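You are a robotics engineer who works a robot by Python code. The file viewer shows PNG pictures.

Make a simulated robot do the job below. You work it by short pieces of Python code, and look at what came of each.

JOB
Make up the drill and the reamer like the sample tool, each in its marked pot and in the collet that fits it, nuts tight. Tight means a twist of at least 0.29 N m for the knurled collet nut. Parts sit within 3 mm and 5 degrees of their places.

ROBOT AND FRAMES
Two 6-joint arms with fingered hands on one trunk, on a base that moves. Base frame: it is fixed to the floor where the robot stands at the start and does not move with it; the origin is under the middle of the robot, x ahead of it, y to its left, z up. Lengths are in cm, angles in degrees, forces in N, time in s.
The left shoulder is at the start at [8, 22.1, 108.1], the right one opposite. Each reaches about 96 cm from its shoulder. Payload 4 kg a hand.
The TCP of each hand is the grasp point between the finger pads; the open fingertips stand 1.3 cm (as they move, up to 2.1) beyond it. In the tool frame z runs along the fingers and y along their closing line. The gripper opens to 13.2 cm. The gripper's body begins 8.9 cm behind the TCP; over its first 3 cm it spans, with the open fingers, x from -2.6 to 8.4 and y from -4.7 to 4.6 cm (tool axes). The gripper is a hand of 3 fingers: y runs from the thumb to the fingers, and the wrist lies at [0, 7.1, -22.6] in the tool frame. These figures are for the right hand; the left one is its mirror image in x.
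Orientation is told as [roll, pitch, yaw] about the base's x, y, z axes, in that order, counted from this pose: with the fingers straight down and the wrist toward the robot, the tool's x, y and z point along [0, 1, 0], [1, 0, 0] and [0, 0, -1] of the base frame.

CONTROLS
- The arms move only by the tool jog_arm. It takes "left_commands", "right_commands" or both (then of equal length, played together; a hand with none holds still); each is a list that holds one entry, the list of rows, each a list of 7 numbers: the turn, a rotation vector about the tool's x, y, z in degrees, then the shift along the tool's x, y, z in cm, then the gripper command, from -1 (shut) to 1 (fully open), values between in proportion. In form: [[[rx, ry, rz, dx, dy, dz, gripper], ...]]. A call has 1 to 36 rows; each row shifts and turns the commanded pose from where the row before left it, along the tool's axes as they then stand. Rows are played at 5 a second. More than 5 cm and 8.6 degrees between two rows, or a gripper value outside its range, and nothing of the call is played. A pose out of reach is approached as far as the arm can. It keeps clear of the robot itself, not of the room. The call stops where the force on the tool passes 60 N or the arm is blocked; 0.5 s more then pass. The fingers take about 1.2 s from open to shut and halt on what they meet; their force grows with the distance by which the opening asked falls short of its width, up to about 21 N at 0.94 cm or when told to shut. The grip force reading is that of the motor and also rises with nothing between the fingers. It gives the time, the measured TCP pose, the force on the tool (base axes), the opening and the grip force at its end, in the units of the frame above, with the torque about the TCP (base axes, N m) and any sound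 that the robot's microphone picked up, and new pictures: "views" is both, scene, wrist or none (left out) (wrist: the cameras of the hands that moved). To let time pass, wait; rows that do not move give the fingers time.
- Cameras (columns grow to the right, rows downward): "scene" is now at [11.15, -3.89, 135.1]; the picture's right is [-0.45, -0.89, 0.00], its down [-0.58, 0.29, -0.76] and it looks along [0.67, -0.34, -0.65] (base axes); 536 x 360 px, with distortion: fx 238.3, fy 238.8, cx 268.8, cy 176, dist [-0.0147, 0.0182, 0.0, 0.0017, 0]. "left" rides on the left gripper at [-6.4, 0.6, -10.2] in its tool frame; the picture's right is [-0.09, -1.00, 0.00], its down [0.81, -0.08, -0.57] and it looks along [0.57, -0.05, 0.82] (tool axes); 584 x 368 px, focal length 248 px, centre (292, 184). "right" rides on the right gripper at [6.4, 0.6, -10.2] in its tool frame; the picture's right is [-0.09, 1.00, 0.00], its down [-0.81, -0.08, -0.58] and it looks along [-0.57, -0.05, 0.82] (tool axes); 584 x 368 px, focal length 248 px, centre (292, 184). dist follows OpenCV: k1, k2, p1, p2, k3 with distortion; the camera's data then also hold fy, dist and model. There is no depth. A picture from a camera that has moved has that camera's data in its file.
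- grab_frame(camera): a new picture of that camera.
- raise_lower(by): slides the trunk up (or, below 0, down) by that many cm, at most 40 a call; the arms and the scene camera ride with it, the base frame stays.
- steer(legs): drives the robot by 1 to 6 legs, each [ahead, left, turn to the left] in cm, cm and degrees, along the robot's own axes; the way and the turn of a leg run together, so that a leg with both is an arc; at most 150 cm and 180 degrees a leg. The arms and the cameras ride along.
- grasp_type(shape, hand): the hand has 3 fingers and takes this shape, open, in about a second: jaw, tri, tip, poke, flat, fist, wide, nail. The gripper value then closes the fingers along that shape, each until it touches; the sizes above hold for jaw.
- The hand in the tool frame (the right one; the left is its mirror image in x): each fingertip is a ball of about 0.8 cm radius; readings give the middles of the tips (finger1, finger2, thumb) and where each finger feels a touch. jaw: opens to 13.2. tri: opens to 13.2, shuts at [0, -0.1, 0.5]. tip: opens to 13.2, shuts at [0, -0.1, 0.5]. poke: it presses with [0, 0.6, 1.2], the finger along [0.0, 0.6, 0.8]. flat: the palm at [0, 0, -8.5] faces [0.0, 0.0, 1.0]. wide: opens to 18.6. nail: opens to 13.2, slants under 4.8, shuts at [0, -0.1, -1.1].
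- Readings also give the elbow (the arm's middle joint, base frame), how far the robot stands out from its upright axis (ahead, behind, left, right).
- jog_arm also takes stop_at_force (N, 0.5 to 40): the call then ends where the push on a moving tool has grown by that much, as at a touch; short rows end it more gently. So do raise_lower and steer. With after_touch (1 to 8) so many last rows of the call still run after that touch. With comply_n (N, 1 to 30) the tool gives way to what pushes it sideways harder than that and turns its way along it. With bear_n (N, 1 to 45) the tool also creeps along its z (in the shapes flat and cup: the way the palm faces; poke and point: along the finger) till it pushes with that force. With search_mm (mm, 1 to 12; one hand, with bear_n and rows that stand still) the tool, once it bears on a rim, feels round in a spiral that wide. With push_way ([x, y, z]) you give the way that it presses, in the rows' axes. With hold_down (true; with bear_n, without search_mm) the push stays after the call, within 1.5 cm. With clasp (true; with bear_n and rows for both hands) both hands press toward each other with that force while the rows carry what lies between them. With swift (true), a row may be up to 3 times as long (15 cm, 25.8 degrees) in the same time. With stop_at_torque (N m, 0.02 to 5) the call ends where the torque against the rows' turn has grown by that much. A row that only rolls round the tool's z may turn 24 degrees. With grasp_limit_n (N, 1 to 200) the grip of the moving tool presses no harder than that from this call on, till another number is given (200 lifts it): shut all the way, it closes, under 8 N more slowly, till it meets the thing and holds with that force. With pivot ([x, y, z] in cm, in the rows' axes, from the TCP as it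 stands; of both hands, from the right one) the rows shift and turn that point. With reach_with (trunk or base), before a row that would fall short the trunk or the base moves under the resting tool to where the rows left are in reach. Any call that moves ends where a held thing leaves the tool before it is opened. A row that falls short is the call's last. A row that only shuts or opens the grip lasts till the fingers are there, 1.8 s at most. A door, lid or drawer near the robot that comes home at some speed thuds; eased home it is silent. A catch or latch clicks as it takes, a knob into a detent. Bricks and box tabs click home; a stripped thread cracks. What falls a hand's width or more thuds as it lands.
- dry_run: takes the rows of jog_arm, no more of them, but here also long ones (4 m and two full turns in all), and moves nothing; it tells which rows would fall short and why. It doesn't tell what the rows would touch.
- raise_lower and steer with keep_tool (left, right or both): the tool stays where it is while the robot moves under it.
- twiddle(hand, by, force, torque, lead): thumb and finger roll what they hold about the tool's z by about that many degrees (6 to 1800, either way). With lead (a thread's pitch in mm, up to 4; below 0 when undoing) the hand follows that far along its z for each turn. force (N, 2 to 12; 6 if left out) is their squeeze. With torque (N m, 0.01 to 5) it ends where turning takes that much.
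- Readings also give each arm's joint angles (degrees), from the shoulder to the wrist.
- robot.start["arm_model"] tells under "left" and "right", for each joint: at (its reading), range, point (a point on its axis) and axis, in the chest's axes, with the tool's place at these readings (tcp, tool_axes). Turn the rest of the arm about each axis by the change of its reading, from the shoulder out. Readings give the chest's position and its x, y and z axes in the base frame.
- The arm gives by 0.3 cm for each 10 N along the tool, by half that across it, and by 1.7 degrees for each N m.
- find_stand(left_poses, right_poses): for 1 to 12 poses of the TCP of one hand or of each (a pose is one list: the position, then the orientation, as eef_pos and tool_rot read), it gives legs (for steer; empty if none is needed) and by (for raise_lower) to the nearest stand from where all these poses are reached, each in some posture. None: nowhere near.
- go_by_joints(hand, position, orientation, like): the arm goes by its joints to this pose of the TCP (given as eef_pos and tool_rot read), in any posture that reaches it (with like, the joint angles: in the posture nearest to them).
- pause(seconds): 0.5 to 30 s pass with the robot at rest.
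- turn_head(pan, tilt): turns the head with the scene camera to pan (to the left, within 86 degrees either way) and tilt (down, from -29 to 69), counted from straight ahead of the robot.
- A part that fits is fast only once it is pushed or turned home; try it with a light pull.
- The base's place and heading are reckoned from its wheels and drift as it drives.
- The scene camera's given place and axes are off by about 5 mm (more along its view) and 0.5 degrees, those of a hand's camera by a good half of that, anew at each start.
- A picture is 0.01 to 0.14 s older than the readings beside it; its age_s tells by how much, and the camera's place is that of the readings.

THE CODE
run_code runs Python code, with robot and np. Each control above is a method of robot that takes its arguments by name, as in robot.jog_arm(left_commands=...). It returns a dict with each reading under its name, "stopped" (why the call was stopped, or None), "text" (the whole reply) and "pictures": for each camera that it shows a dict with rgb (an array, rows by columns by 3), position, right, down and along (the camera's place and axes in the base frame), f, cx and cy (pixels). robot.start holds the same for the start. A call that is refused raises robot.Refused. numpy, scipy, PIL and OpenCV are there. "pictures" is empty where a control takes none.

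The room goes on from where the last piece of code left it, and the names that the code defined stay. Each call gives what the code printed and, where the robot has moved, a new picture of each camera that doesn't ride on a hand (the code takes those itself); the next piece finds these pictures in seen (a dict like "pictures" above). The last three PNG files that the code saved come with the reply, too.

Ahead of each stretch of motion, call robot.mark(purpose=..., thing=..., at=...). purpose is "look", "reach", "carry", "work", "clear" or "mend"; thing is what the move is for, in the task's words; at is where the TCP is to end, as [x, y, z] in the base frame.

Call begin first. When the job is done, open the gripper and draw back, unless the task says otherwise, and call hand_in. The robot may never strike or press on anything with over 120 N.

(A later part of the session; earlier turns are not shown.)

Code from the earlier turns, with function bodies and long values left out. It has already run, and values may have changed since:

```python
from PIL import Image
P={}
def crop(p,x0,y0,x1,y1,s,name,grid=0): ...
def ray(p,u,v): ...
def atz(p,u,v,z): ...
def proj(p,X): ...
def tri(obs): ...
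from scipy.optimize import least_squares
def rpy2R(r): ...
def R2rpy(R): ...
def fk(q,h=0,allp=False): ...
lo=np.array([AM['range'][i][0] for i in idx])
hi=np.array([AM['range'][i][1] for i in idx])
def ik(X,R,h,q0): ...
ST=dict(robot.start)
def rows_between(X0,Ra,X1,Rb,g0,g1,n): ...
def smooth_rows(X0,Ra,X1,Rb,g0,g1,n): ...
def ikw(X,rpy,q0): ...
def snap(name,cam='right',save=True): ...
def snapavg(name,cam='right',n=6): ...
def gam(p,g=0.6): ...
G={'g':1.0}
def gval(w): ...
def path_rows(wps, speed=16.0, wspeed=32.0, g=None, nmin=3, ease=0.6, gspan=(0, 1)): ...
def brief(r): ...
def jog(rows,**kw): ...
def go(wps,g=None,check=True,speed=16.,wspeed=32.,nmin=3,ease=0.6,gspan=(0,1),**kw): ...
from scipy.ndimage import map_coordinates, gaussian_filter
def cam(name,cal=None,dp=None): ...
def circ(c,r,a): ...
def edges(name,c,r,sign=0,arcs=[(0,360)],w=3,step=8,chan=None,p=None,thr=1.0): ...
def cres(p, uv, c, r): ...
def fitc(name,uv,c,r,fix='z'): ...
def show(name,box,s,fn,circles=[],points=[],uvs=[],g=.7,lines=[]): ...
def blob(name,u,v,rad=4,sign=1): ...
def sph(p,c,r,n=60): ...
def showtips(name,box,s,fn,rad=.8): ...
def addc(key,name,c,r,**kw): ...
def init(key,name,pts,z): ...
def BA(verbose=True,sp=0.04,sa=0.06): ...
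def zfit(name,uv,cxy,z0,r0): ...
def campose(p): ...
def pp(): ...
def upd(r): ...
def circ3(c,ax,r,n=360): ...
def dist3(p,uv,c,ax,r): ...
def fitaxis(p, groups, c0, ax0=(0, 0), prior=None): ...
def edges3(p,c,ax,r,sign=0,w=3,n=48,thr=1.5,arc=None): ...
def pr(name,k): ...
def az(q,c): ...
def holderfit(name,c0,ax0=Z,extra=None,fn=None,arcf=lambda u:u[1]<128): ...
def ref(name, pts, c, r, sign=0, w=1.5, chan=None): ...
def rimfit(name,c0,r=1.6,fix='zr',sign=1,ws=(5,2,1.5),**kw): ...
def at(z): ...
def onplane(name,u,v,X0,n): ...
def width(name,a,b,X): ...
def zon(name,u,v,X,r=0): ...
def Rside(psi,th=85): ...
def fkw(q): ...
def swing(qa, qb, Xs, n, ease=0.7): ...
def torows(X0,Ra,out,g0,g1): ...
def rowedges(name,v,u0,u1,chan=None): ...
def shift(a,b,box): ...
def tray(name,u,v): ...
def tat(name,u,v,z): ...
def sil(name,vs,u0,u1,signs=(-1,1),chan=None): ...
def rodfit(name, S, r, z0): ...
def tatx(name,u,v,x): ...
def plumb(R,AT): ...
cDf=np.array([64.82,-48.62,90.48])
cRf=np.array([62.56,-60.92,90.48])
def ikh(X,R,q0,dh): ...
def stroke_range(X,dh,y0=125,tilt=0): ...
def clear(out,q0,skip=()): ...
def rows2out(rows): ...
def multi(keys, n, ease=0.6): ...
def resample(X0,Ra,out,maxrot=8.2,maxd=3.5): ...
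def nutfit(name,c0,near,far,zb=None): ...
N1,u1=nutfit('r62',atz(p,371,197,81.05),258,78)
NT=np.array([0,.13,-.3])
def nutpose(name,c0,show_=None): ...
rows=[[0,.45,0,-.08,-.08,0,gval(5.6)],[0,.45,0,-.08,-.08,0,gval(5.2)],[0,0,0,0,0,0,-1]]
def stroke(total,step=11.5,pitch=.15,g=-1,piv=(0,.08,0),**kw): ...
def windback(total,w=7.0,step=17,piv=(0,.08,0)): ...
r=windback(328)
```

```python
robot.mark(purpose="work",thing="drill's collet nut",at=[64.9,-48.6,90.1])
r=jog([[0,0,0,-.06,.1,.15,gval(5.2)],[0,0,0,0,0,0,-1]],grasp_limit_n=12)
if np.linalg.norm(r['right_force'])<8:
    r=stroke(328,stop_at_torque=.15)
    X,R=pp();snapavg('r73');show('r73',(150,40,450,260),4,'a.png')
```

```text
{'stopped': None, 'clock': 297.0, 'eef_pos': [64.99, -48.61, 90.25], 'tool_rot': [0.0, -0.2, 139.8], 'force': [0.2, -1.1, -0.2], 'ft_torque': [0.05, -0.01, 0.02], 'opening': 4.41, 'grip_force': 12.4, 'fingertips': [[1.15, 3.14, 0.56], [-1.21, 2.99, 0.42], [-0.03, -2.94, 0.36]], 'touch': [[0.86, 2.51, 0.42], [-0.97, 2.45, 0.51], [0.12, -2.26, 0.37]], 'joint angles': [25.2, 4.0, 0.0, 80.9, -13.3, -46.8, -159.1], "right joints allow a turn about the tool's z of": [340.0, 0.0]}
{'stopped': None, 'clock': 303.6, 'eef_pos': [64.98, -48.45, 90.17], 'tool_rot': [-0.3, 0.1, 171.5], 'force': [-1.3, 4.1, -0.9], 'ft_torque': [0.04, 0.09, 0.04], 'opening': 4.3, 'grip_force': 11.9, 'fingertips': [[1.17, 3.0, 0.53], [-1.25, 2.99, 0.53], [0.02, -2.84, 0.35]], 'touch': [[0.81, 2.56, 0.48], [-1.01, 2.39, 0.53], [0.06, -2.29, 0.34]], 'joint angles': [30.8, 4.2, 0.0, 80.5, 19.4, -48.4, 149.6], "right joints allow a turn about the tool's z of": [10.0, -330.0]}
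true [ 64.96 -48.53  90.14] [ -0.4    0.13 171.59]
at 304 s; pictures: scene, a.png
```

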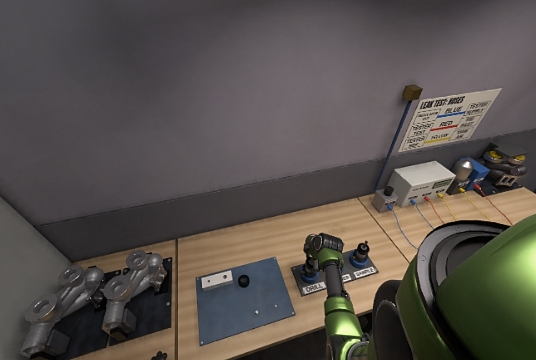

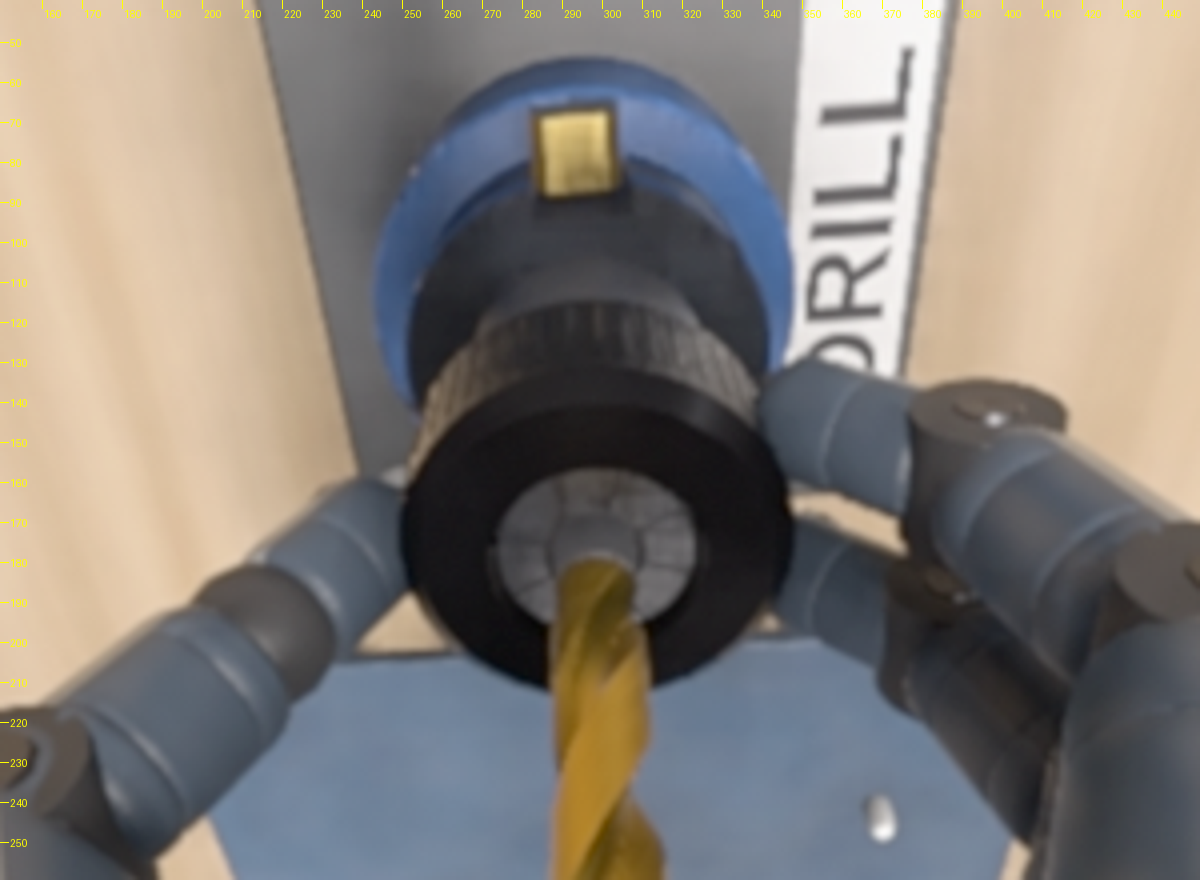

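```python
def colm(n,u):
    p=cam(n);im=p['rgb'].astype(float)
    col=im[120:215,u-2:u+3].mean(1)
    g=np.gradient(col.mean(1));yb=np.gradient((col[:,0]-col[:,2])/(col.sum(1)+30))
    def pk(a,lo,hi,s):
        i=lo-120+np.argmax(s*a[lo-120:hi-120]);y=s*a[i-1:i+2];return round(120+i+(y[0]-y[2])/(2*(y[0]-2*y[1]+y[2])),2)
    a,b,c=pk(g,125,137,-1),pk(g,150,161,1),pk(yb,170,185,1)
    print(n,'band/dark',a,'hole near',b,'gold',c,'rel',round(c-a,2),round(c-b,2))
for n,u in (('r67',296),('r69',294),('r70',294),('r71',298),('r72',300),('r73',298)): colm(n,u)
show('r71',(240,100,360,220),7,'a.png',g=.35);show('r73',(240,100,360,220),7,'b.png',g=.35)
```

```text
r67 band/dark 128.97 hole near 154.39 gold 174.06 rel 45.09 19.67
r69 band/dark 131.58 hole near 156.93 gold 178.38 rel 46.8 21.45
r70 band/dark 132.57 hole near 158.01 gold 179.12 rel 46.55 21.11
r71 band/dark 128.73 hole near 154.82 gold 176.32 rel 47.59 21.5
r72 band/dark 128.33 hole near 154.11 gold 175.74 rel 47.41 21.63
r73 band/dark 109.5 hole near 156.89 gold 179.71 rel 70.21 22.82
at 304 s; pictures: a.png, b.png
```

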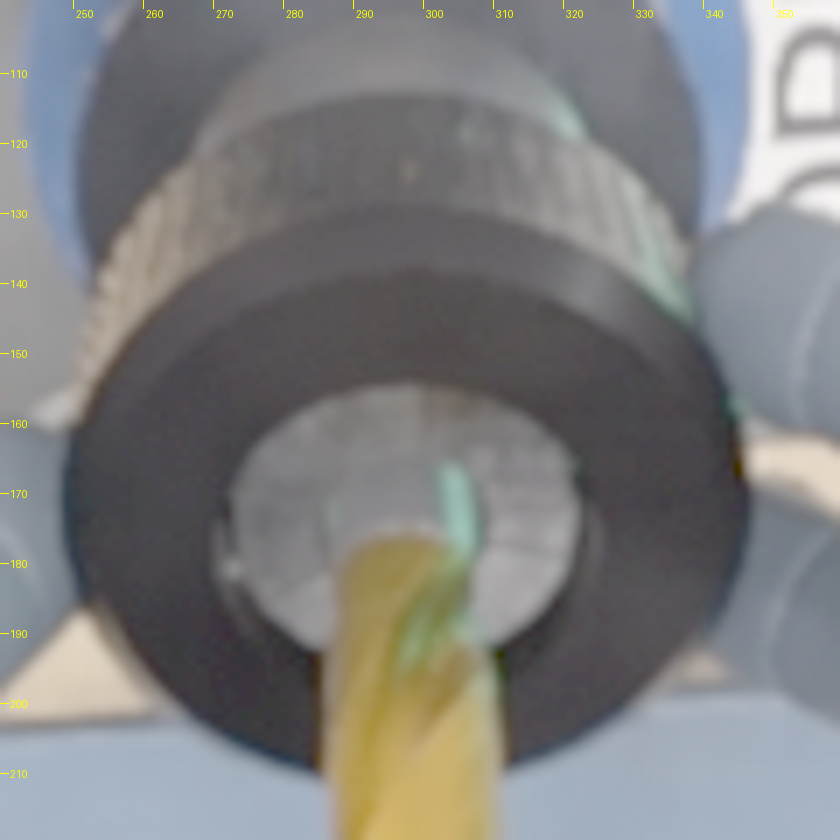

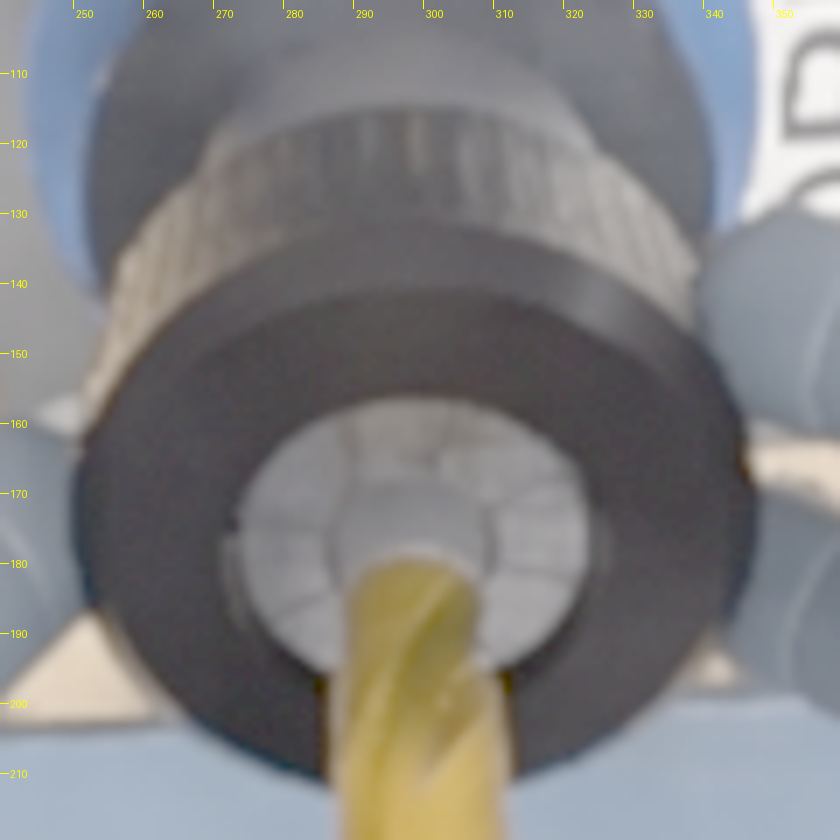

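```python
robot.mark(purpose="work",thing="drill's collet nut",at=[64.9,-48.6,90.1])
r=windback(328)
r=jog([[0,0,0,0,0,0,-1]],grasp_limit_n=12)
if np.linalg.norm(r['right_force'])<8:
    r=stroke(328,pitch=.1,stop_at_torque=.15)
    X,R=pp();snapavg('r74');show('r74',(150,40,450,260),4,'a.png')
```

```text
{'stopped': None, 'clock': 309.7, 'eef_pos': [64.87, -48.52, 90.29], 'tool_rot': [0.1, -0.2, 139.7], 'force': [0.1, 0.7, -0.2], 'ft_torque': [0.0, 0.01, -0.01], 'opening': 5.88, 'grip_force': 0.1, 'fingertips': [[1.19, 3.66, 0.56], [-1.19, 3.73, 0.58], [0.0, -3.84, 0.54]], 'joint angles': [25.1, 3.9, 0.0, 81.1, -13.4, -46.9, -159.0], "right joints allow a turn about the tool's z of": [340.0, 0.0]}
{'stopped': None, 'clock': 311.2, 'eef_pos': [64.86, -48.51, 90.24], 'tool_rot': [0.1, -0.2, 139.5], 'force': [-0.9, -0.3, -0.4], 'mean force': [-0.1, 0.11, 0.09], 'ft_torque': [0.04, 0.0, -0.04], 'opening': 4.27, 'grip_force': 11.9, 'fingertips': [[1.23, 2.97, 0.43], [-1.21, 2.8, 0.54], [0.02, -2.93, 0.4]], 'touch': [[1.02, 2.55, 0.47], [-0.9, 2.37, 0.49], [-0.17, -2.36, 0.42]], 'joint angles': [25.1, 3.9, 0.0, 81.1, -13.5, -46.9, -158.8], "right joints allow a turn about the tool's z of": [340.0, 0.0]}
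{'stopped': None, 'clock': 317.8, 'eef_pos': [64.95, -48.42, 90.29], 'tool_rot': [-0.2, -0.2, 171.9], 'force': [-2.3, -0.2, 0.1], 'ft_torque': [0.03, 0.02, 0.03], 'opening': 4.13, 'grip_force': 11.6, 'fingertips': [[1.23, 2.97, 0.43], [-1.22, 2.88, 0.66], [0.02, -2.93, 0.4]], 'touch': [[1.03, 2.38, 0.46], [-0.91, 2.39, 0.65], [-0.13, -2.38, 0.36]], 'joint angles': [30.8, 4.2, 0.0, 80.6, 19.4, -48.9, 149.4], "right joints allow a turn about the tool's z of": [10.0, -330.0]}
true [ 64.91 -48.44  90.09] [ -0.4   -0.19 171.97]
at 318 s; pictures: scene, a.png
```

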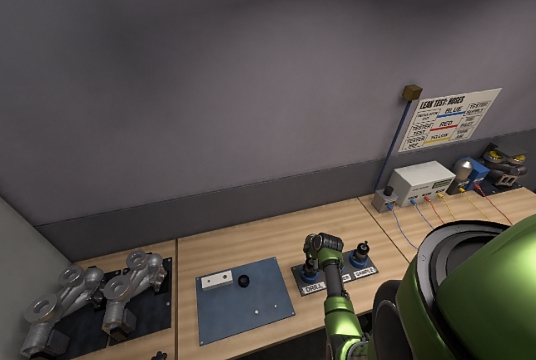

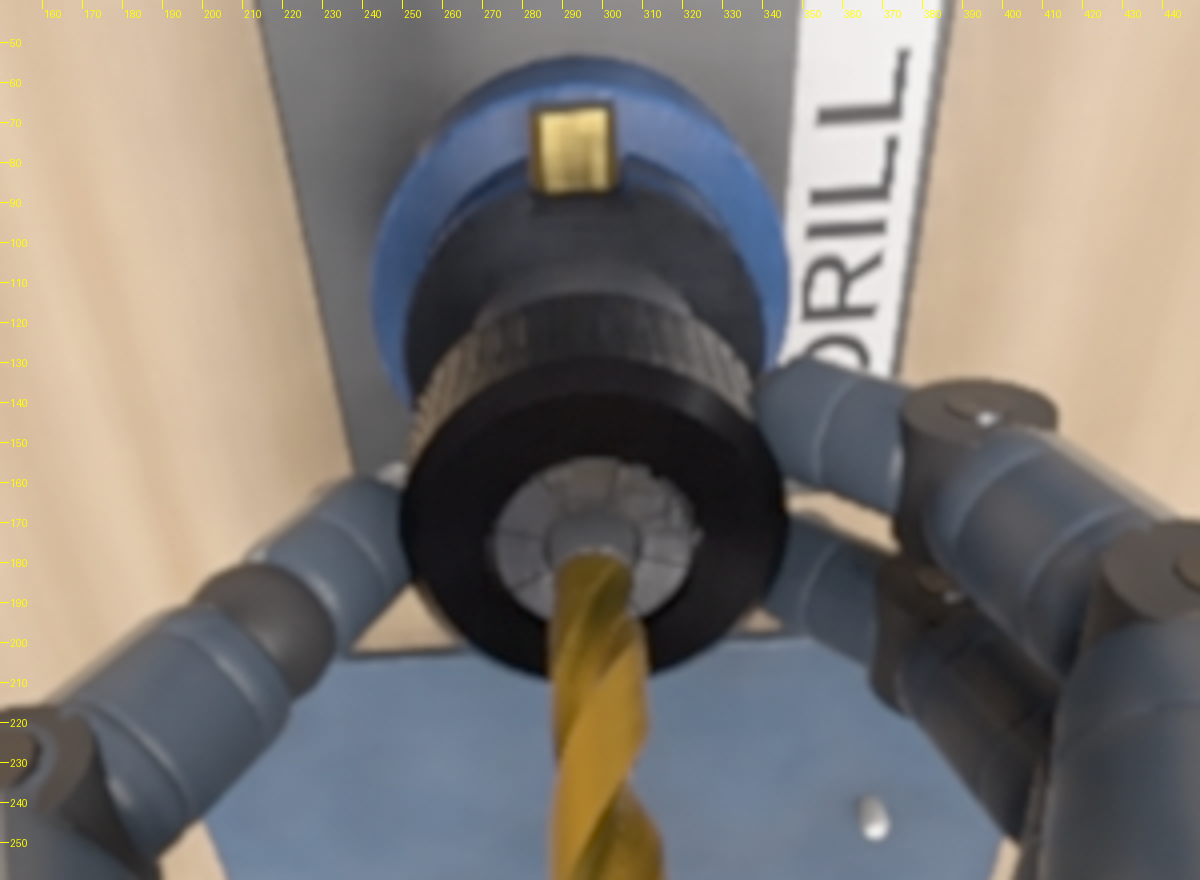

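```python
colm('r74',297)
show('r74',(240,100,360,220),7,'a.png',g=.35)
print(ST['last'])
```

```text
r74 band/dark 128.28 hole near 154.04 gold 178.39 rel 50.11 24.35
clock: 317.8
left_eef_pos: [44.54, 40.33, 102.76]
left_tool_rot: [10.6, -26.7, -2.5]
left_force: [0.4, -0.1, -0.2]
left_ft_torque: [0.01, -0.01, 0.0]
left_opening: 13.19
left_grip_force: 0.0
left_shape: jaw
left_fingertips: [[-1.21, 7.43, 0.57], [1.18, 7.34, 0.48], [0.01, -7.5, 0.41]]
left_joint angles: [47.7, -18.2, 0.0, 123.9, -16.5, -107.6, -49.1]
left_elbow: [17.81, 11.34, 119.94]
right_eef_pos: [64.95, -48.42, 90.29]
right_tool_rot: [-0.2, -0.2, 171.9]
right_force: [-2.3, -0.2, 0.1]
right_ft_torque: [0.03, 0.02, 0.03]
right_opening: 4.13
right_grip_force: 11.6
right_shape: tip
right_fingertips: [[1.23, 2.97, 0.43], [-1.22, 2.88, 0.66], [0.02, -2.93, 0.4]]
right_touch: [[1.03, 2.38, 0.46], [-0.91, 2.39, 0.65], [-0.13, -2.38, 0.36]]
right_joint angles: [30.8, 4.2, 0.0, 80.6, 19.4, -48.9, 149.4]
right_elbow: [28.46, -30.19, 119.37]
right joints allow a turn about the tool's z of: [10.0, -330.0]
trunk travel left (down, up): [-82.1, 1.9]
robot x, y, heading: [15.1, -5.06, 0.2]
stands out: [56.7, 29.0, 47.8, 52.5]
chest position: [15.37, -4.89, 156.76]
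chest axes: [[1.0, 0.0006, -0.0013], [-0.0006, 1.0, 0.0003], [0.0013, -0.0003, 1.0]]
head pan, tilt: [-26.8, 40.8]
at 318 s; pictures: a.png
```

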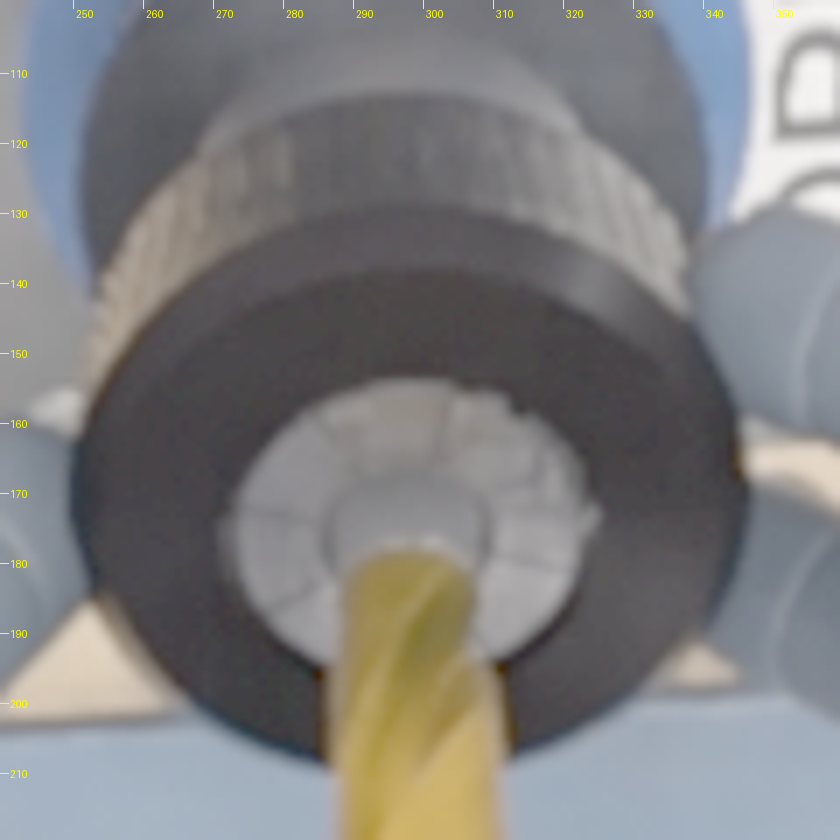

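```python
robot.mark(purpose="work",thing="drill's collet nut",at=[64.9,-48.6,90.1])
r=windback(328)
r=jog([[0,0,0,0,0,0,-1]],grasp_limit_n=14)
if np.linalg.norm(r['right_force'])<8:
    r=stroke(328,step=9.6,pitch=.12,stop_at_torque=.15)
    X,R=pp();snapavg('r75');show('r75',(150,40,450,260),4,'a.png')
```

```text
{'stopped': None, 'clock': 323.9, 'eef_pos': [64.94, -48.66, 90.32], 'tool_rot': [0.1, -0.1, 139.5], 'force': [0.1, 0.6, 1.1], 'ft_torque': [0.03, -0.01, -0.03], 'opening': 5.83, 'grip_force': 0.1, 'fingertips': [[1.17, 3.71, 0.53], [-1.21, 3.83, 0.5], [-0.09, -3.76, 0.37]], 'joint angles': [25.2, 3.9, 0.0, 81.1, -13.4, -46.8, -159.0], "right joints allow a turn about the tool's z of": [340.0, 0.0]}
{'stopped': None, 'clock': 325.4, 'eef_pos': [64.93, -48.65, 90.27], 'tool_rot': [0.1, -0.2, 139.6], 'force': [-0.6, -0.7, 0.9], 'mean force': [-0.32, -0.03, -0.12], 'ft_torque': [0.01, 0.05, 0.06], 'opening': 4.33, 'grip_force': 13.9, 'fingertips': [[1.23, 3.02, 0.42], [-1.27, 3.02, 0.48], [0.07, -2.92, 0.35]], 'touch': [[0.9, 2.45, 0.4], [-1.06, 2.4, 0.48], [0.1, -2.31, 0.42]], 'joint angles': [25.2, 3.9, 0.0, 80.9, -13.4, -46.8, -159.0], "right joints allow a turn about the tool's z of": [340.0, 0.0]}
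{'stopped': 'stopped in row 16 (right hand): the torque grew by the amount asked; the commanded pose is now the measured one', 'clock': 329.0, 'eef_pos': [64.66, -48.61, 90.07], 'tool_rot': [-0.6, 0.3, 12.4], 'force': [-0.8, 0.7, -0.2], 'ft_torque': [0.05, 0.0, -0.12], 'opening': 4.32, 'grip_force': 13.9, 'fingertips': [[1.27, 2.91, 0.45], [-1.21, 2.92, 0.48], [0.08, -2.94, 0.44]], 'touch': [[0.88, 2.42, 0.48], [-0.97, 2.35, 0.44], [-0.03, -2.27, 0.41]], 'joint angles': [22.4, 26.2, 0.0, 49.6, -23.3, -108.8, -35.5], "right joints allow a turn about the tool's z of": [210.0, -130.0], 'stopped in row 16 (right hand)': 'the torque grew by the amount asked; the commanded pose is now the measured one'}
true [ 64.61 -48.68  90.23] [-0.74  0.38 12.5 ]
at 329 s; pictures: scene, a.png
```

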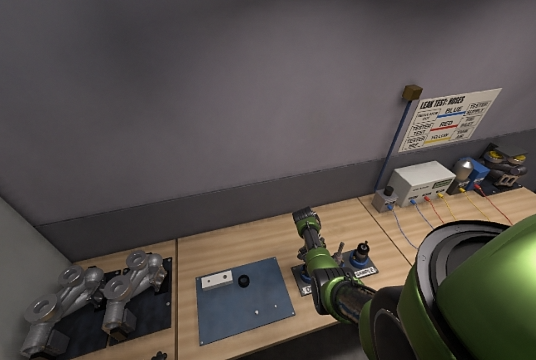

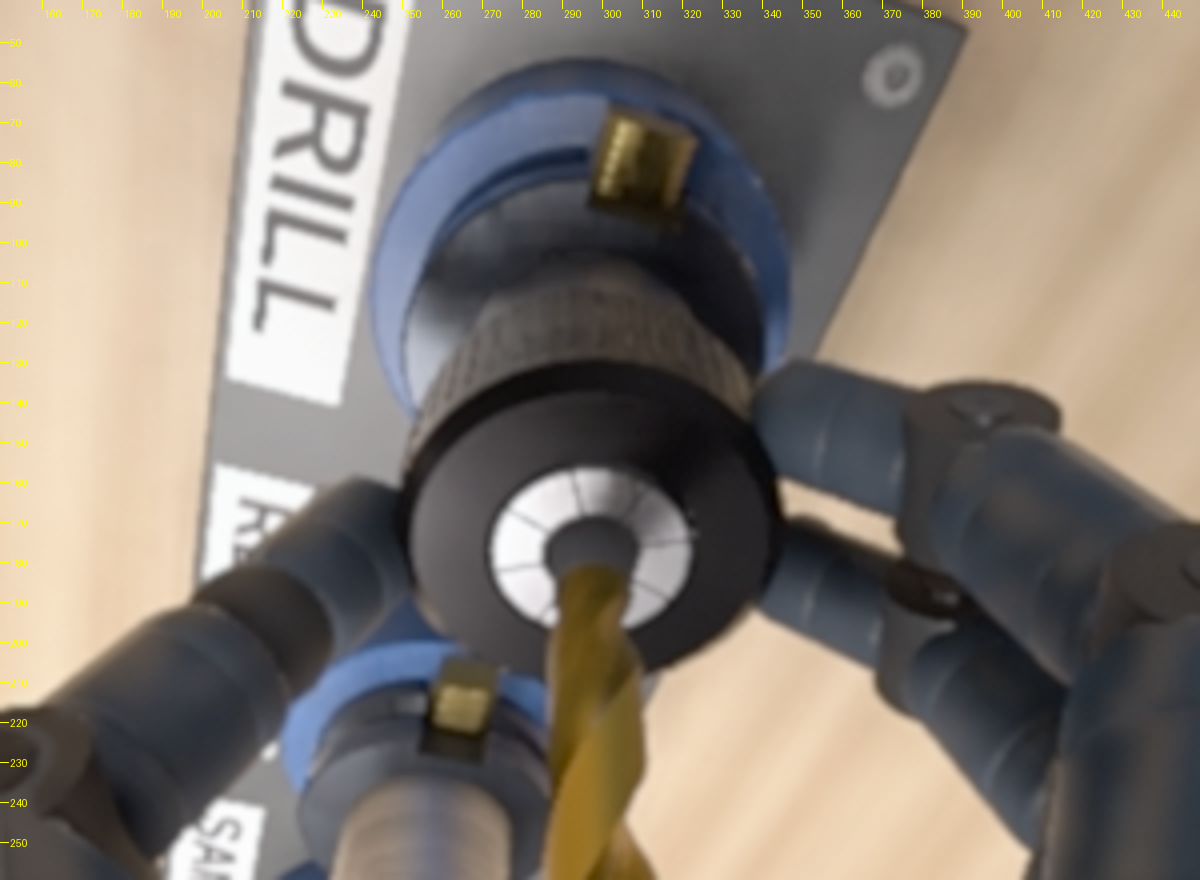

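```python
robot.mark(purpose="work",thing="drill's collet nut",at=[64.8,-48.6,90.1])
rows=[[0,0,0,0,0,0,-1]]+[[0,0,1.0,0,0,0,-1]]*10+[[0,0,0,0,0,0,-1]]*2
r=jog(rows,pivot=[0,.08,0],grasp_limit_n=21,stop_at_torque=.55)
```

```text
{'stopped': None, 'clock': 332.5, 'eef_pos': [64.5, -48.69, 90.06], 'tool_rot': [-0.4, 0.0, 3.7], 'force': [-2.8, 1.1, 0.5], 'mean force': [-3.3, 1.29, 0.14], 'ft_torque': [0.02, -0.06, 0.36], 'opening': 4.33, 'grip_force': 20.6, 'fingertips': [[1.18, 3.06, 0.47], [-1.21, 2.92, 0.48], [-0.04, -2.95, 0.3]], 'touch': [[0.92, 2.52, 0.43], [-0.99, 2.39, 0.49], [0.09, -2.28, 0.31]], 'joint angles': [23.5, 27.3, 0.0, 47.7, -18.6, -110.6, -27.9], "right joints allow a turn about the tool's z of": [200.0, -140.0]}
at 333 s; pictures: scene
```

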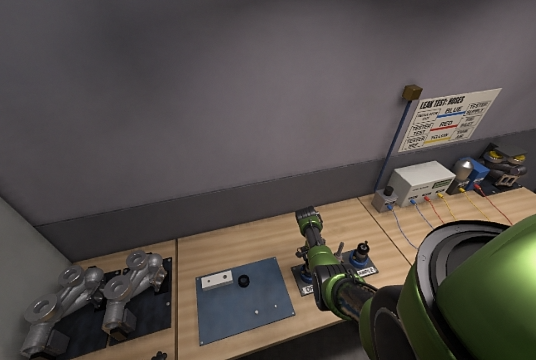

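```python
robot.mark(purpose="work",thing="drill's collet nut",at=[64.8,-48.6,90.1])
rows=[[0,0,1.0,0,0,0,-1]]*4+[[0,0,0,0,0,0,-1]]*2
r=jog(rows,pivot=[0,.08,0],stop_at_torque=.22)
X,R=pp();snapavg('r76');show('r76',(150,40,450,260),4,'a.png')
```

```text
{'stopped': None, 'clock': 333.9, 'eef_pos': [64.5, -48.68, 90.06], 'tool_rot': [-0.5, 0.2, -0.2], 'force': [-3.2, 1.5, 1.4], 'mean force': [-3.07, 0.56, 0.7], 'ft_torque': [0.05, -0.09, 0.38], 'opening': 4.33, 'grip_force': 21.4, 'fingertips': [[1.18, 3.06, 0.47], [-1.21, 2.92, 0.48], [-0.04, -2.95, 0.3]], 'touch': [[0.88, 2.55, 0.62], [-1.05, 2.42, 0.47], [0.16, -2.29, 0.3]], 'joint angles': [23.9, 27.9, 0.0, 46.7, -16.6, -111.3, -24.3], "right joints allow a turn about the tool's z of": [200.0, -140.0]}
true [ 64.58 -48.7   90.17] [-0.73  0.18 -0.23]
at 334 s; pictures: scene, a.png
```

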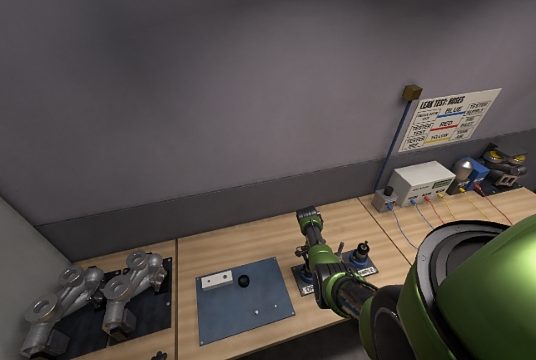

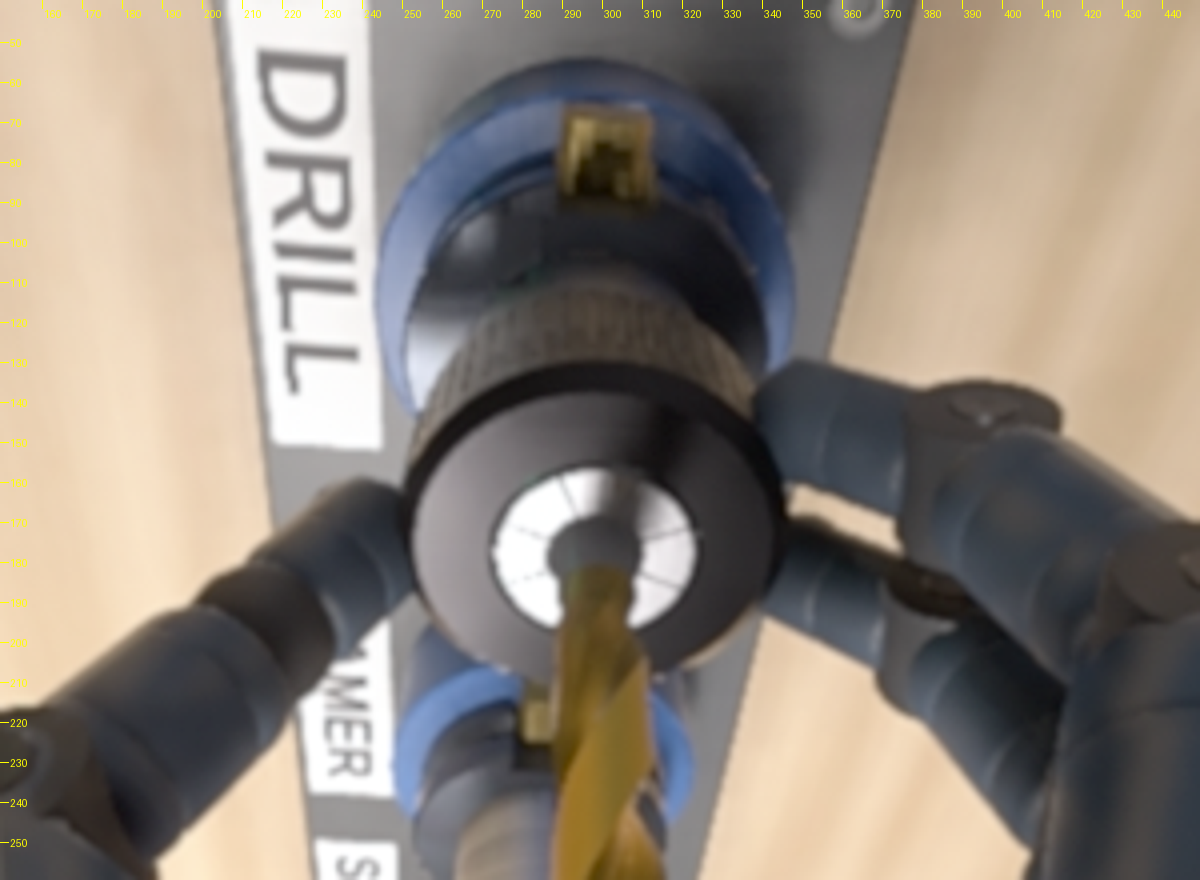

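```python
def unwrap(name,ztool=(0.2,1.6),a=(-65,65),c=None):
    p=cam(name);X,R=P[name]['X'],P[name]['R'];im=p['rgb'].astype(float).mean(2)
    A=np.radians(np.arange(a[0],a[1],.25));Zs=np.arange(ztool[0],ztool[1],.02)
    c=np.array([-.1,.05]) if c is None else c
    pts=np.array([[c[0]+2.5*np.cos(t),c[1]+2.5*np.sin(t),z] for z in Zs for t in A])
    uv=proj(p,X+pts@R.T);return map_coordinates(im,[uv[:,1],uv[:,0]],order=3).reshape(len(Zs),len(A))
outs=[]
for n in ('r75','r76'):
    cc=nutpose(n,np.r_[P[n]['X'][:2],90.35]);ct=P[n]['R'].T@(cc-P[n]['X'])
    U=unwrap(n,(ct[2]+.65,ct[2]+1.9),c=ct[:2]);U=U-gaussian_filter(U,(0,20));outs.append(U)
im=np.vstack([outs[0],np.full((4,outs[0].shape[1]),9),outs[1]]);Image.fromarray(np.clip(128+im*14,0,255).astype(np.uint8)).resize((im.shape[1]*2,im.shape[0]*3)).save('a.png')
a,b=[o.mean(0) for o in outs]
print([(s*.25,round(np.corrcoef(a[60:-60],np.roll(b,s)[60:-60])[0,1],2)) for s in range(-56,57,2)])
```

```text
r75 [ 64.72 -48.86  90.35] r 2.467 res 0.27 tool [-0.2   0.07 -0.12]
r76 [ 64.7  -48.85  90.35] r 2.434 res 0.24 tool [-0.16  0.11 -0.17]
[(-14.0, np.float64(0.16)), (-13.5, np.float64(0.13)), (-13.0, np.float64(0.05)), (-12.5, np.float64(-0.06)), (-12.0, np.float64(-0.2)), (-11.5, np.float64(-0.34)), (-11.0, np.float64(-0.46)), (-10.5, np.float64(-0.54)), (-10.0, np.float64(-0.57)), (-9.5, np.float64(-0.54)), (-9.0, np.float64(-0.44)), (-8.5, np.float64(-0.28)), (-8.0, np.float64(-0.08)), (-7.5, np.float64(0.13)), (-7.0, np.float64(0.33)), (-6.5, np.float64(0.49)), (-6.0, np.float64(0.59)), (-5.5, np.float64(0.59)), (-5.0, np.float64(0.5)), (-4.5, np.float64(0.31)), (-4.0, np.float64(0.08)), (-3.5, np.float64(-0.17)), (-3.0, np.float64(-0.39)), (-2.5, np.float64(-0.54)), (-2.0, np.float64(-0.6)), (-1.5, np.float64(-0.59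)), (-1.0, np.float64(-0.49)), (-0.5, np.float64(-0.32)), (0.0, np.float64(-0.1)), (0.5, np.float64(0.16)), (1.0, np.float64(0.42)), (1.5, np.float64(0.65)), (2.0, np.float64(0.81)), (2.5, np.float64(0.86)), (3.0, np.float64(0.81)), (3.5, np.float64(0.64)), (4.0, np.float64(0.39)), (4.5, np.float64(0.1)), (5.0, np.float64(-0.16)), (5.5, np.float64(-0.37)), (6.0, np.float64(-0.51)), (6.5, np.float64(-0.55)), (7.0, np.float64(-0.53)), (7.5, np.float64(-0.43)), (8.0, np.float64(-0.29)), (8.5, np.float64(-0.11)), (9.0, np.float64(0.1)), (9.5, np.float64(0.29)), (10.0, np.float64(0.46)), (10.5, np.float64(0.57)), (11.0, np.float64(0.61)), (11.5, np.float64(0.56)), (12.0, np.float64(0.45)), (12.5, np.float64(0.29)), (13.0, np.float64(0.11)), (13.5, np.float64(-0.05)), (14.0, np.float64(-0.18))]
at 334 s; pictures: a.png
```

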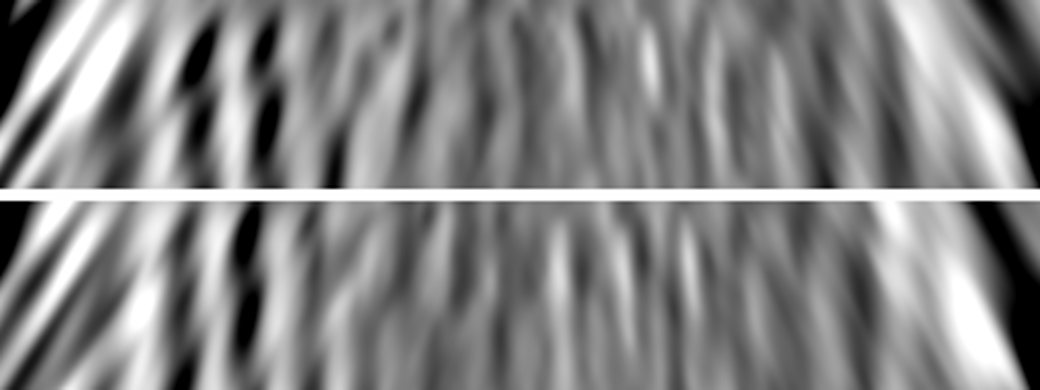

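```python
robot.mark(purpose="work",thing="drill's collet nut",at=[64.7,-48.7,90.1])
rows=[[0,0,1.5,0,0,0,-1]]*6+[[0,0,0,0,0,0,-1]]*2
r=jog(rows,pivot=[0,.08,0],stop_at_torque=.2)
X,R=pp();snapavg('r77')
n='r77';cc=nutpose(n,np.r_[P[n]['X'][:2],90.35]);ct=P[n]['R'].T@(cc-P[n]['X'])
U=unwrap(n,(ct[2]+.65,ct[2]+1.9),c=ct[:2]);U=U-gaussian_filter(U,(0,20));U=U[:len(outs[1])]
a,b=outs[1].mean(0),U.mean(0)
print([(s*.25,float(round(np.corrcoef(a[60:-60],np.roll(b,s)[60:-60])[0,1],2))) for s in range(-16,49,2)])
```

```text
{'stopped': None, 'clock': 335.6, 'eef_pos': [64.48, -48.65, 90.07], 'tool_rot': [-0.5, 0.0, -8.9], 'force': [-2.2, 0.8, -1.2], 'mean force': [-2.23, 0.09, -0.45], 'ft_torque': [-0.01, -0.08, 0.45], 'opening': 4.33, 'grip_force': 21.1, 'fingertips': [[1.18, 3.06, 0.47], [-1.21, 2.92, 0.48], [-0.04, -2.95, 0.3]], 'touch': [[0.86, 2.43, 0.55], [-1.03, 2.41, 0.4], [0.04, -2.26, 0.33]], 'joint angles': [25.0, 28.6, 0.0, 45.7, -11.5, -112.6, -16.6], "right joints allow a turn about the tool's z of": [190.0, -150.0]}
true [ 64.52 -48.65  90.12] [-0.55  0.01 -8.96]
r77 [ 64.63 -48.8   90.35] r 2.429 res 0.24 tool [-0.13  0.12 -0.23]
[(-4.0, -0.36), (-3.5, -0.37), (-3.0, -0.3), (-2.5, -0.17), (-2.0, 0.02), (-1.5, 0.25), (-1.0, 0.49), (-0.5, 0.7), (0.0, 0.84), (0.5, 0.88), (1.0, 0.81), (1.5, 0.63), (2.0, 0.38), (2.5, 0.11), (3.0, -0.14), (3.5, -0.35), (4.0, -0.48), (4.5, -0.53), (5.0, -0.5), (5.5, -0.4), (6.0, -0.23), (6.5, -0.03), (7.0, 0.18), (7.5, 0.38), (8.0, 0.54), (8.5, 0.63), (9.0, 0.62), (9.5, 0.53), (10.0, 0.37), (10.5, 0.18), (11.0, -0.01), (11.5, -0.18), (12.0, -0.29)]
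at 336 s; pictures: scene
```

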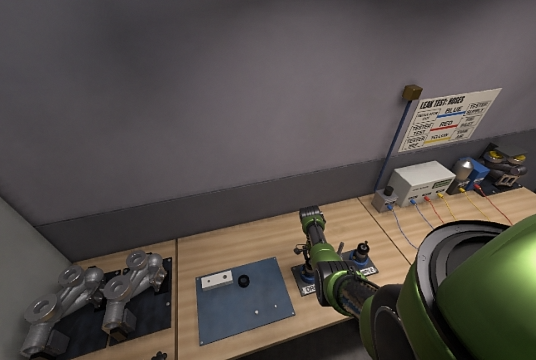

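```python
print(lo,hi)
for dh in (-4.5,-4,-3.5,-3,-2.5,-2):
    print(dh,stroke_range(np.r_[cRf[:2],90.8],dh,y0=95))
q0=np.array(ST['right_joint angles'])
for y in (148,135,125):
    print(y,ikh(np.r_[N1[:2],80.9],[0,0,y],np.array([-10,20,0,45,-40,-45,-100]),-3.3)[0].round(),ikh(np.r_[N1[:2],88],[0,0,y],np.array([-10,20,0,45,-40,-45,-100]),0)[0].round())
print(N1)
snapavg('s77','scene')
show('s77',(180,240,400,350),5,'a.png',circles=[(N1,2.5)])
```

```text
[-107.  -66.    2. -164. -115. -172.] [107. 124. 147. 164. 115. 172.]
-4.5 (125, -215, 'minJ6', -114, 'minJ4', 34, 'J7', -159, 171)
-4 (125, -215, 'minJ6', -113, 'minJ4', 32, 'J7', -159, 171)
-3.5 (125, -215, 'minJ6', -111, 'minJ4', 29, 'J7', -158, 171)
-3 (125, -215, 'minJ6', -109, 'minJ4', 26, 'J7', -158, 171)
-2.5 (125, -215, 'minJ6', -107, 'minJ4', 21, 'J7', -158, 171)
-2 (125, -55, 'minJ6', -105, 'minJ4', 5, 'J7', -158, 10)
148 [ -12.   20.    0.   48.  -40.  -44. -113.] [ -12.   17.    0.   60.  -35.  -51. -120.]
135 [-13.  24.   0.  43. -44. -52. -98.] [ -13.   19.    0.   56.  -40.  -59. -106.]
125 [-14.  27.   0.  38. -45. -57. -88.] [-14.  22.   0.  53. -42. -65. -96.]
[ 75.17 -21.11  81.05]
at 336 s; pictures: a.png
```

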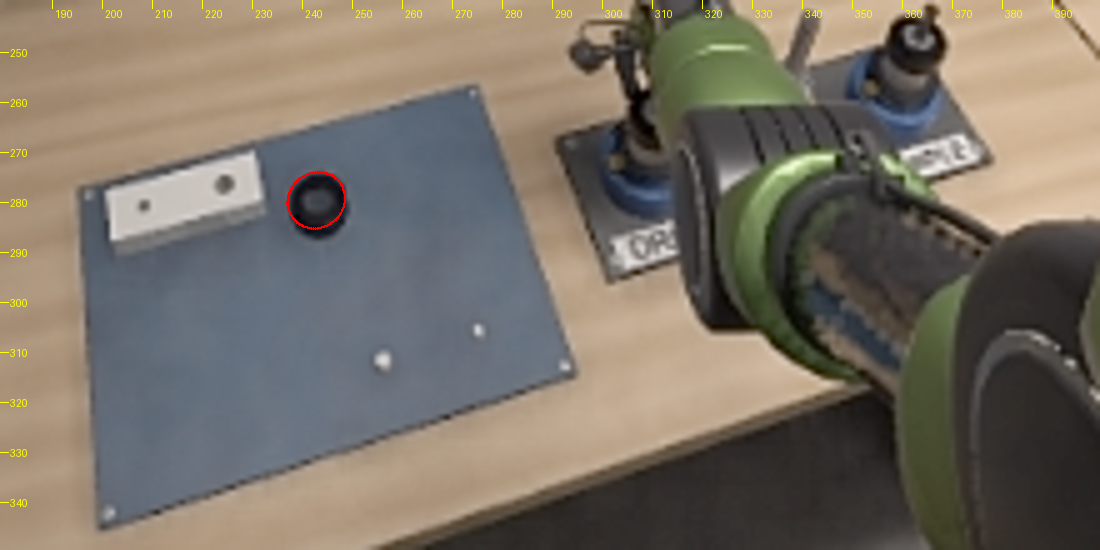

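```python
robot.mark(purpose="clear",thing="drill's collet nut",at=[65.2,-47.5,101])
wps=[([64.7,-48.7,92],[0,0,28]),([64.8,-48.6,96.5],[0,0,68]),([65.2,-47.6,101],[0,0,98]),([70.5,-33,100],[0,0,116]),(np.r_[N1[:2],90.3],[0,0,125])]
G['g']=gval(6.8)
rows=path_rows(wps,18,38,gval(6.8),3,.4)
print(len(rows));clear(rows2out(rows),ST['right_joint angles'],skip=('hD','table'))
t=robot.dry_run(right_commands=[rows])['text'];print(t)
assert 'every row is in reach' in t and len(rows)<=35
r=jog([[0,0,0,0,0,0,gval(6.8)]]);print(r['right_ft_torque'])
robot.mark(purpose="reach",thing="second collet nut",at=[N1[0],N1[1],80.9])
rows=path_rows(wps,18,38,gval(6.8),3,.4)
r=jog(rows)
r=upd(robot.raise_lower(by=-3.3));brief(r)
X,R=pp();snapavg('r78');show('r78',(0,0,584,368),2,'a.png',circles=[(N1,2.5)])
```

```text
28
ik err 0.0 {'drill': (0.5, 0), 'reamer': (4.0, 12), 'sample': (16.9, 11), 'hR': (7.1, 8), 'hS': (17.1, 10), 'blk': (7.7, 27)} [ -14.   20.    0.   59.  -40.  -68. -100.]
every row is in reach
right fingertips at the last pose, as now bent (base frame): [[73.0, -19.3, 89.8], [75.1, -18.1, 89.8], [77.3, -23.5, 90.0]]
{'stopped': None, 'clock': 336.8, 'eef_pos': [64.54, -48.66, 90.09], 'tool_rot': [-0.4, 0.1, -9.8], 'force': [0.4, 0.7, 1.3], 'mean force': [-0.48, 0.0, -0.02], 'ft_torque': [-0.02, -0.02, 0.03], 'opening': 6.65, 'grip_force': 0.0, 'fingertips': [[1.25, 4.2, 0.54], [-1.19, 3.99, 0.53], [0.01, -4.28, 0.27]], 'joint angles': [25.1, 28.8, 0.0, 45.3, -11.0, -112.7, -15.8], "right joints allow a turn about the tool's z of": [190.0, -150.0]}
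[-0.02, -0.02, 0.03]
{'stopped': None, 'clock': 343.0, 'eef_pos': [75.54, -20.92, 90.59], 'tool_rot': [-0.2, -0.3, 124.8], 'force': [-0.4, -0.3, -0.5], 'ft_torque': [-0.03, 0.03, -0.02], 'opening': 6.68, 'grip_force': 0.0, 'fingertips': [[1.25, 4.2, 0.54], [-1.26, 4.16, 0.51], [0.01, -4.28, 0.27]], 'joint angles': [-13.5, 20.0, 0.0, 60.1, -39.7, -68.6, -99.9], "right joints allow a turn about the tool's z of": [70.0, -50.0]}
{'stopped': None, 'clock': 344.2, 'eef_pos': [75.43, -20.9, 87.28], 'tool_rot': [-0.3, -0.4, 124.8], 'force': [0.4, -0.4, 0.4], 'ft_torque': [0.02, 0.0, 0.0], 'opening': 6.68, 'grip_force': 0.0, 'fingertips': [[1.25, 4.2, 0.54], [-1.26, 4.16, 0.51], [0.01, -4.28, 0.27]], 'joint angles': [-13.6, 20.0, 0.0, 59.8, -39.8, -68.4, -99.7]}
true [ 75.49 -21.06  87.31] [ -0.34  -0.23 124.82]
at 344 s; pictures: scene, a.png
```

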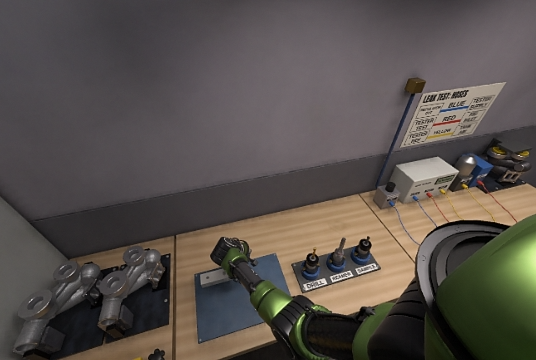

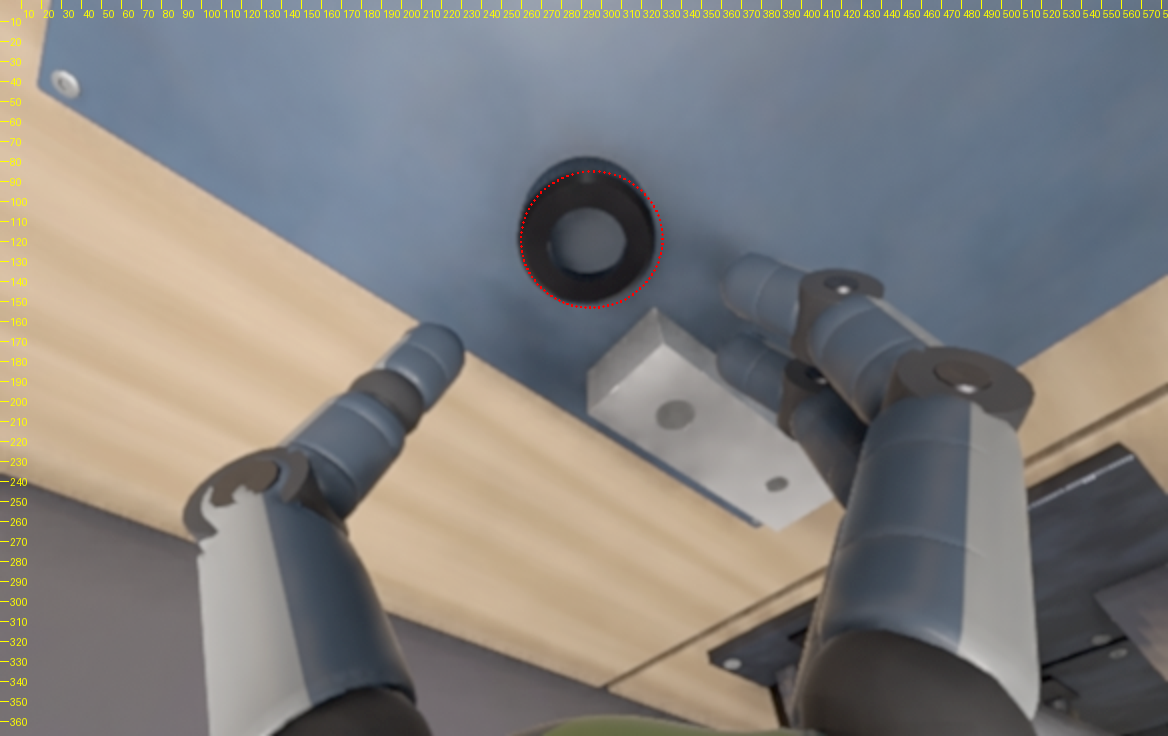

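```python
p=cam('r78');near=np.degrees(np.arctan2(*(p['position']-N1)[[1,0]]))
c,uv=nutfit('r78',N1+[.1,-.15,0],near,near+180)
show('r78',(240,60,400,220),6,'a.png',uvs=uv,circles=[(c,1.36)],g=.5)
for u,v,z in ((327,153.5,78.85),(330.5,170,81.6),(293.5,185,78.85),(293.5,206,81.6),(389,265,81.6)):
    Xb=atz(p,u,v,z);print((u,v),Xb,'tool',rpy2R([0,0,125]).T@(Xb-c))
print(NT)
```

```text
r78 [ 75.26 -21.26  81.05] r 2.49 0.12
(327, 153.5) [ 77.04 -16.84  78.85] tool [-3.99  2.6   2.2 ]
(330.5, 170) [ 77.05 -16.92  81.6 ] tool [-3.95  2.53 -0.55]
(293.5, 185) [ 81.38 -17.75  78.85] tool [-7.02 -0.63  2.2 ]
(293.5, 206) [ 81.62 -17.66  81.6 ] tool [-7.27 -0.7  -0.55]
(389, 265) [83.92 -4.78 81.6 ] tool [-16.54   8.53  -0.55]
[ 0.    0.13 -0.3 ]
at 344 s; pictures: a.png
```

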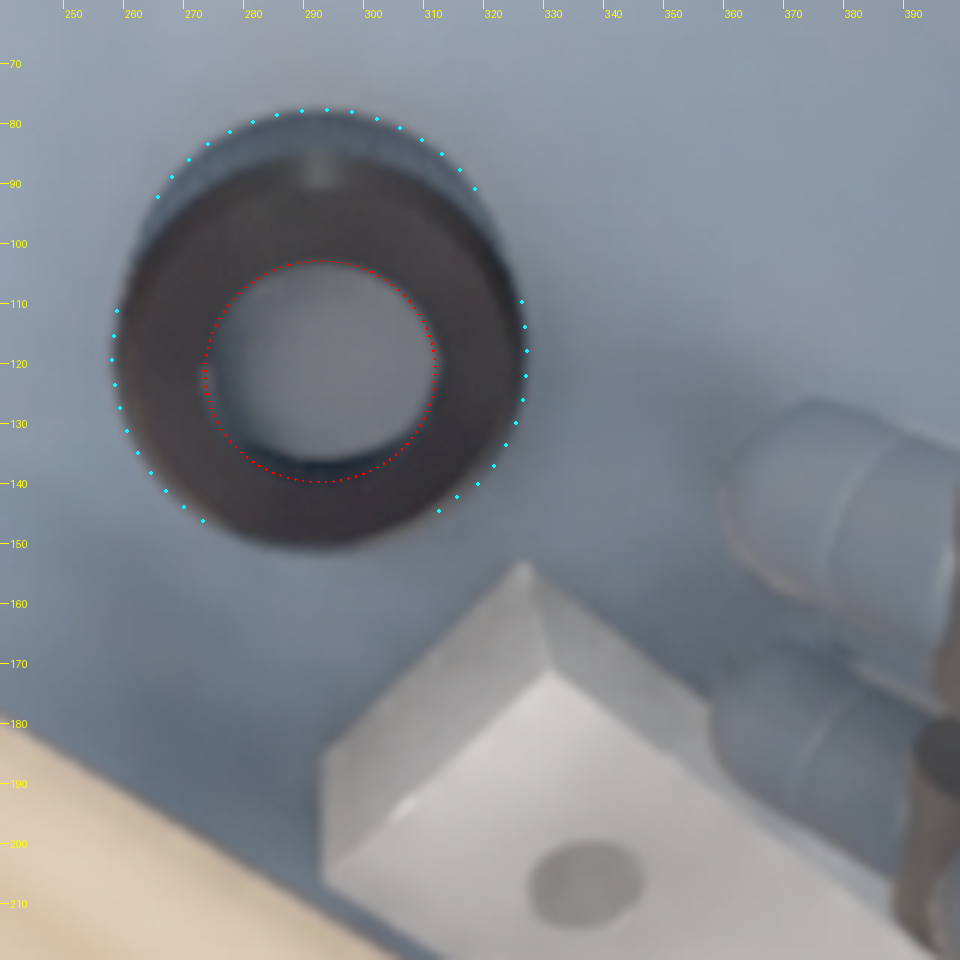

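```python
N1m=c.copy()
robot.mark(purpose="reach",thing="second collet nut",at=[c[0],c[1],80.9])
Rt=rpy2R([0,0,125]);T=N1m-Rt@np.array([0,.08,0]);T[2]=80.92
r=go([(T+[0,0,2.5],Rt),(T,Rt)],g=gval(6.3),speed=6)
X,R=pp();snapavg('r79');cc=nutpose('r79',N1m,'a.png')
```

```text
{'stopped': None, 'clock': 346.0, 'eef_pos': [75.15, -21.25, 80.92], 'tool_rot': [0.3, -0.1, 125.2], 'force': [0.0, 0.4, 0.2], 'ft_torque': [0.02, -0.03, -0.03], 'opening': 6.36, 'grip_force': 0.1, 'fingertips': [[1.11, 4.03, 0.52], [-1.23, 3.97, 0.49], [-0.02, -4.12, 0.41]], 'joint angles': [-13.6, 26.2, 0.0, 38.3, -45.4, -57.1, -88.8], "right joints allow a turn about the tool's z of": [20.0, -50.0]}
true [ 75.21 -21.29  80.92] [  0.23  -0.02 125.36]
r79 [ 75.25 -21.26  81.05] r 2.433 res 0.33 tool [-0.04 -0.   -0.13]
at 346 s; pictures: scene, a.png
```

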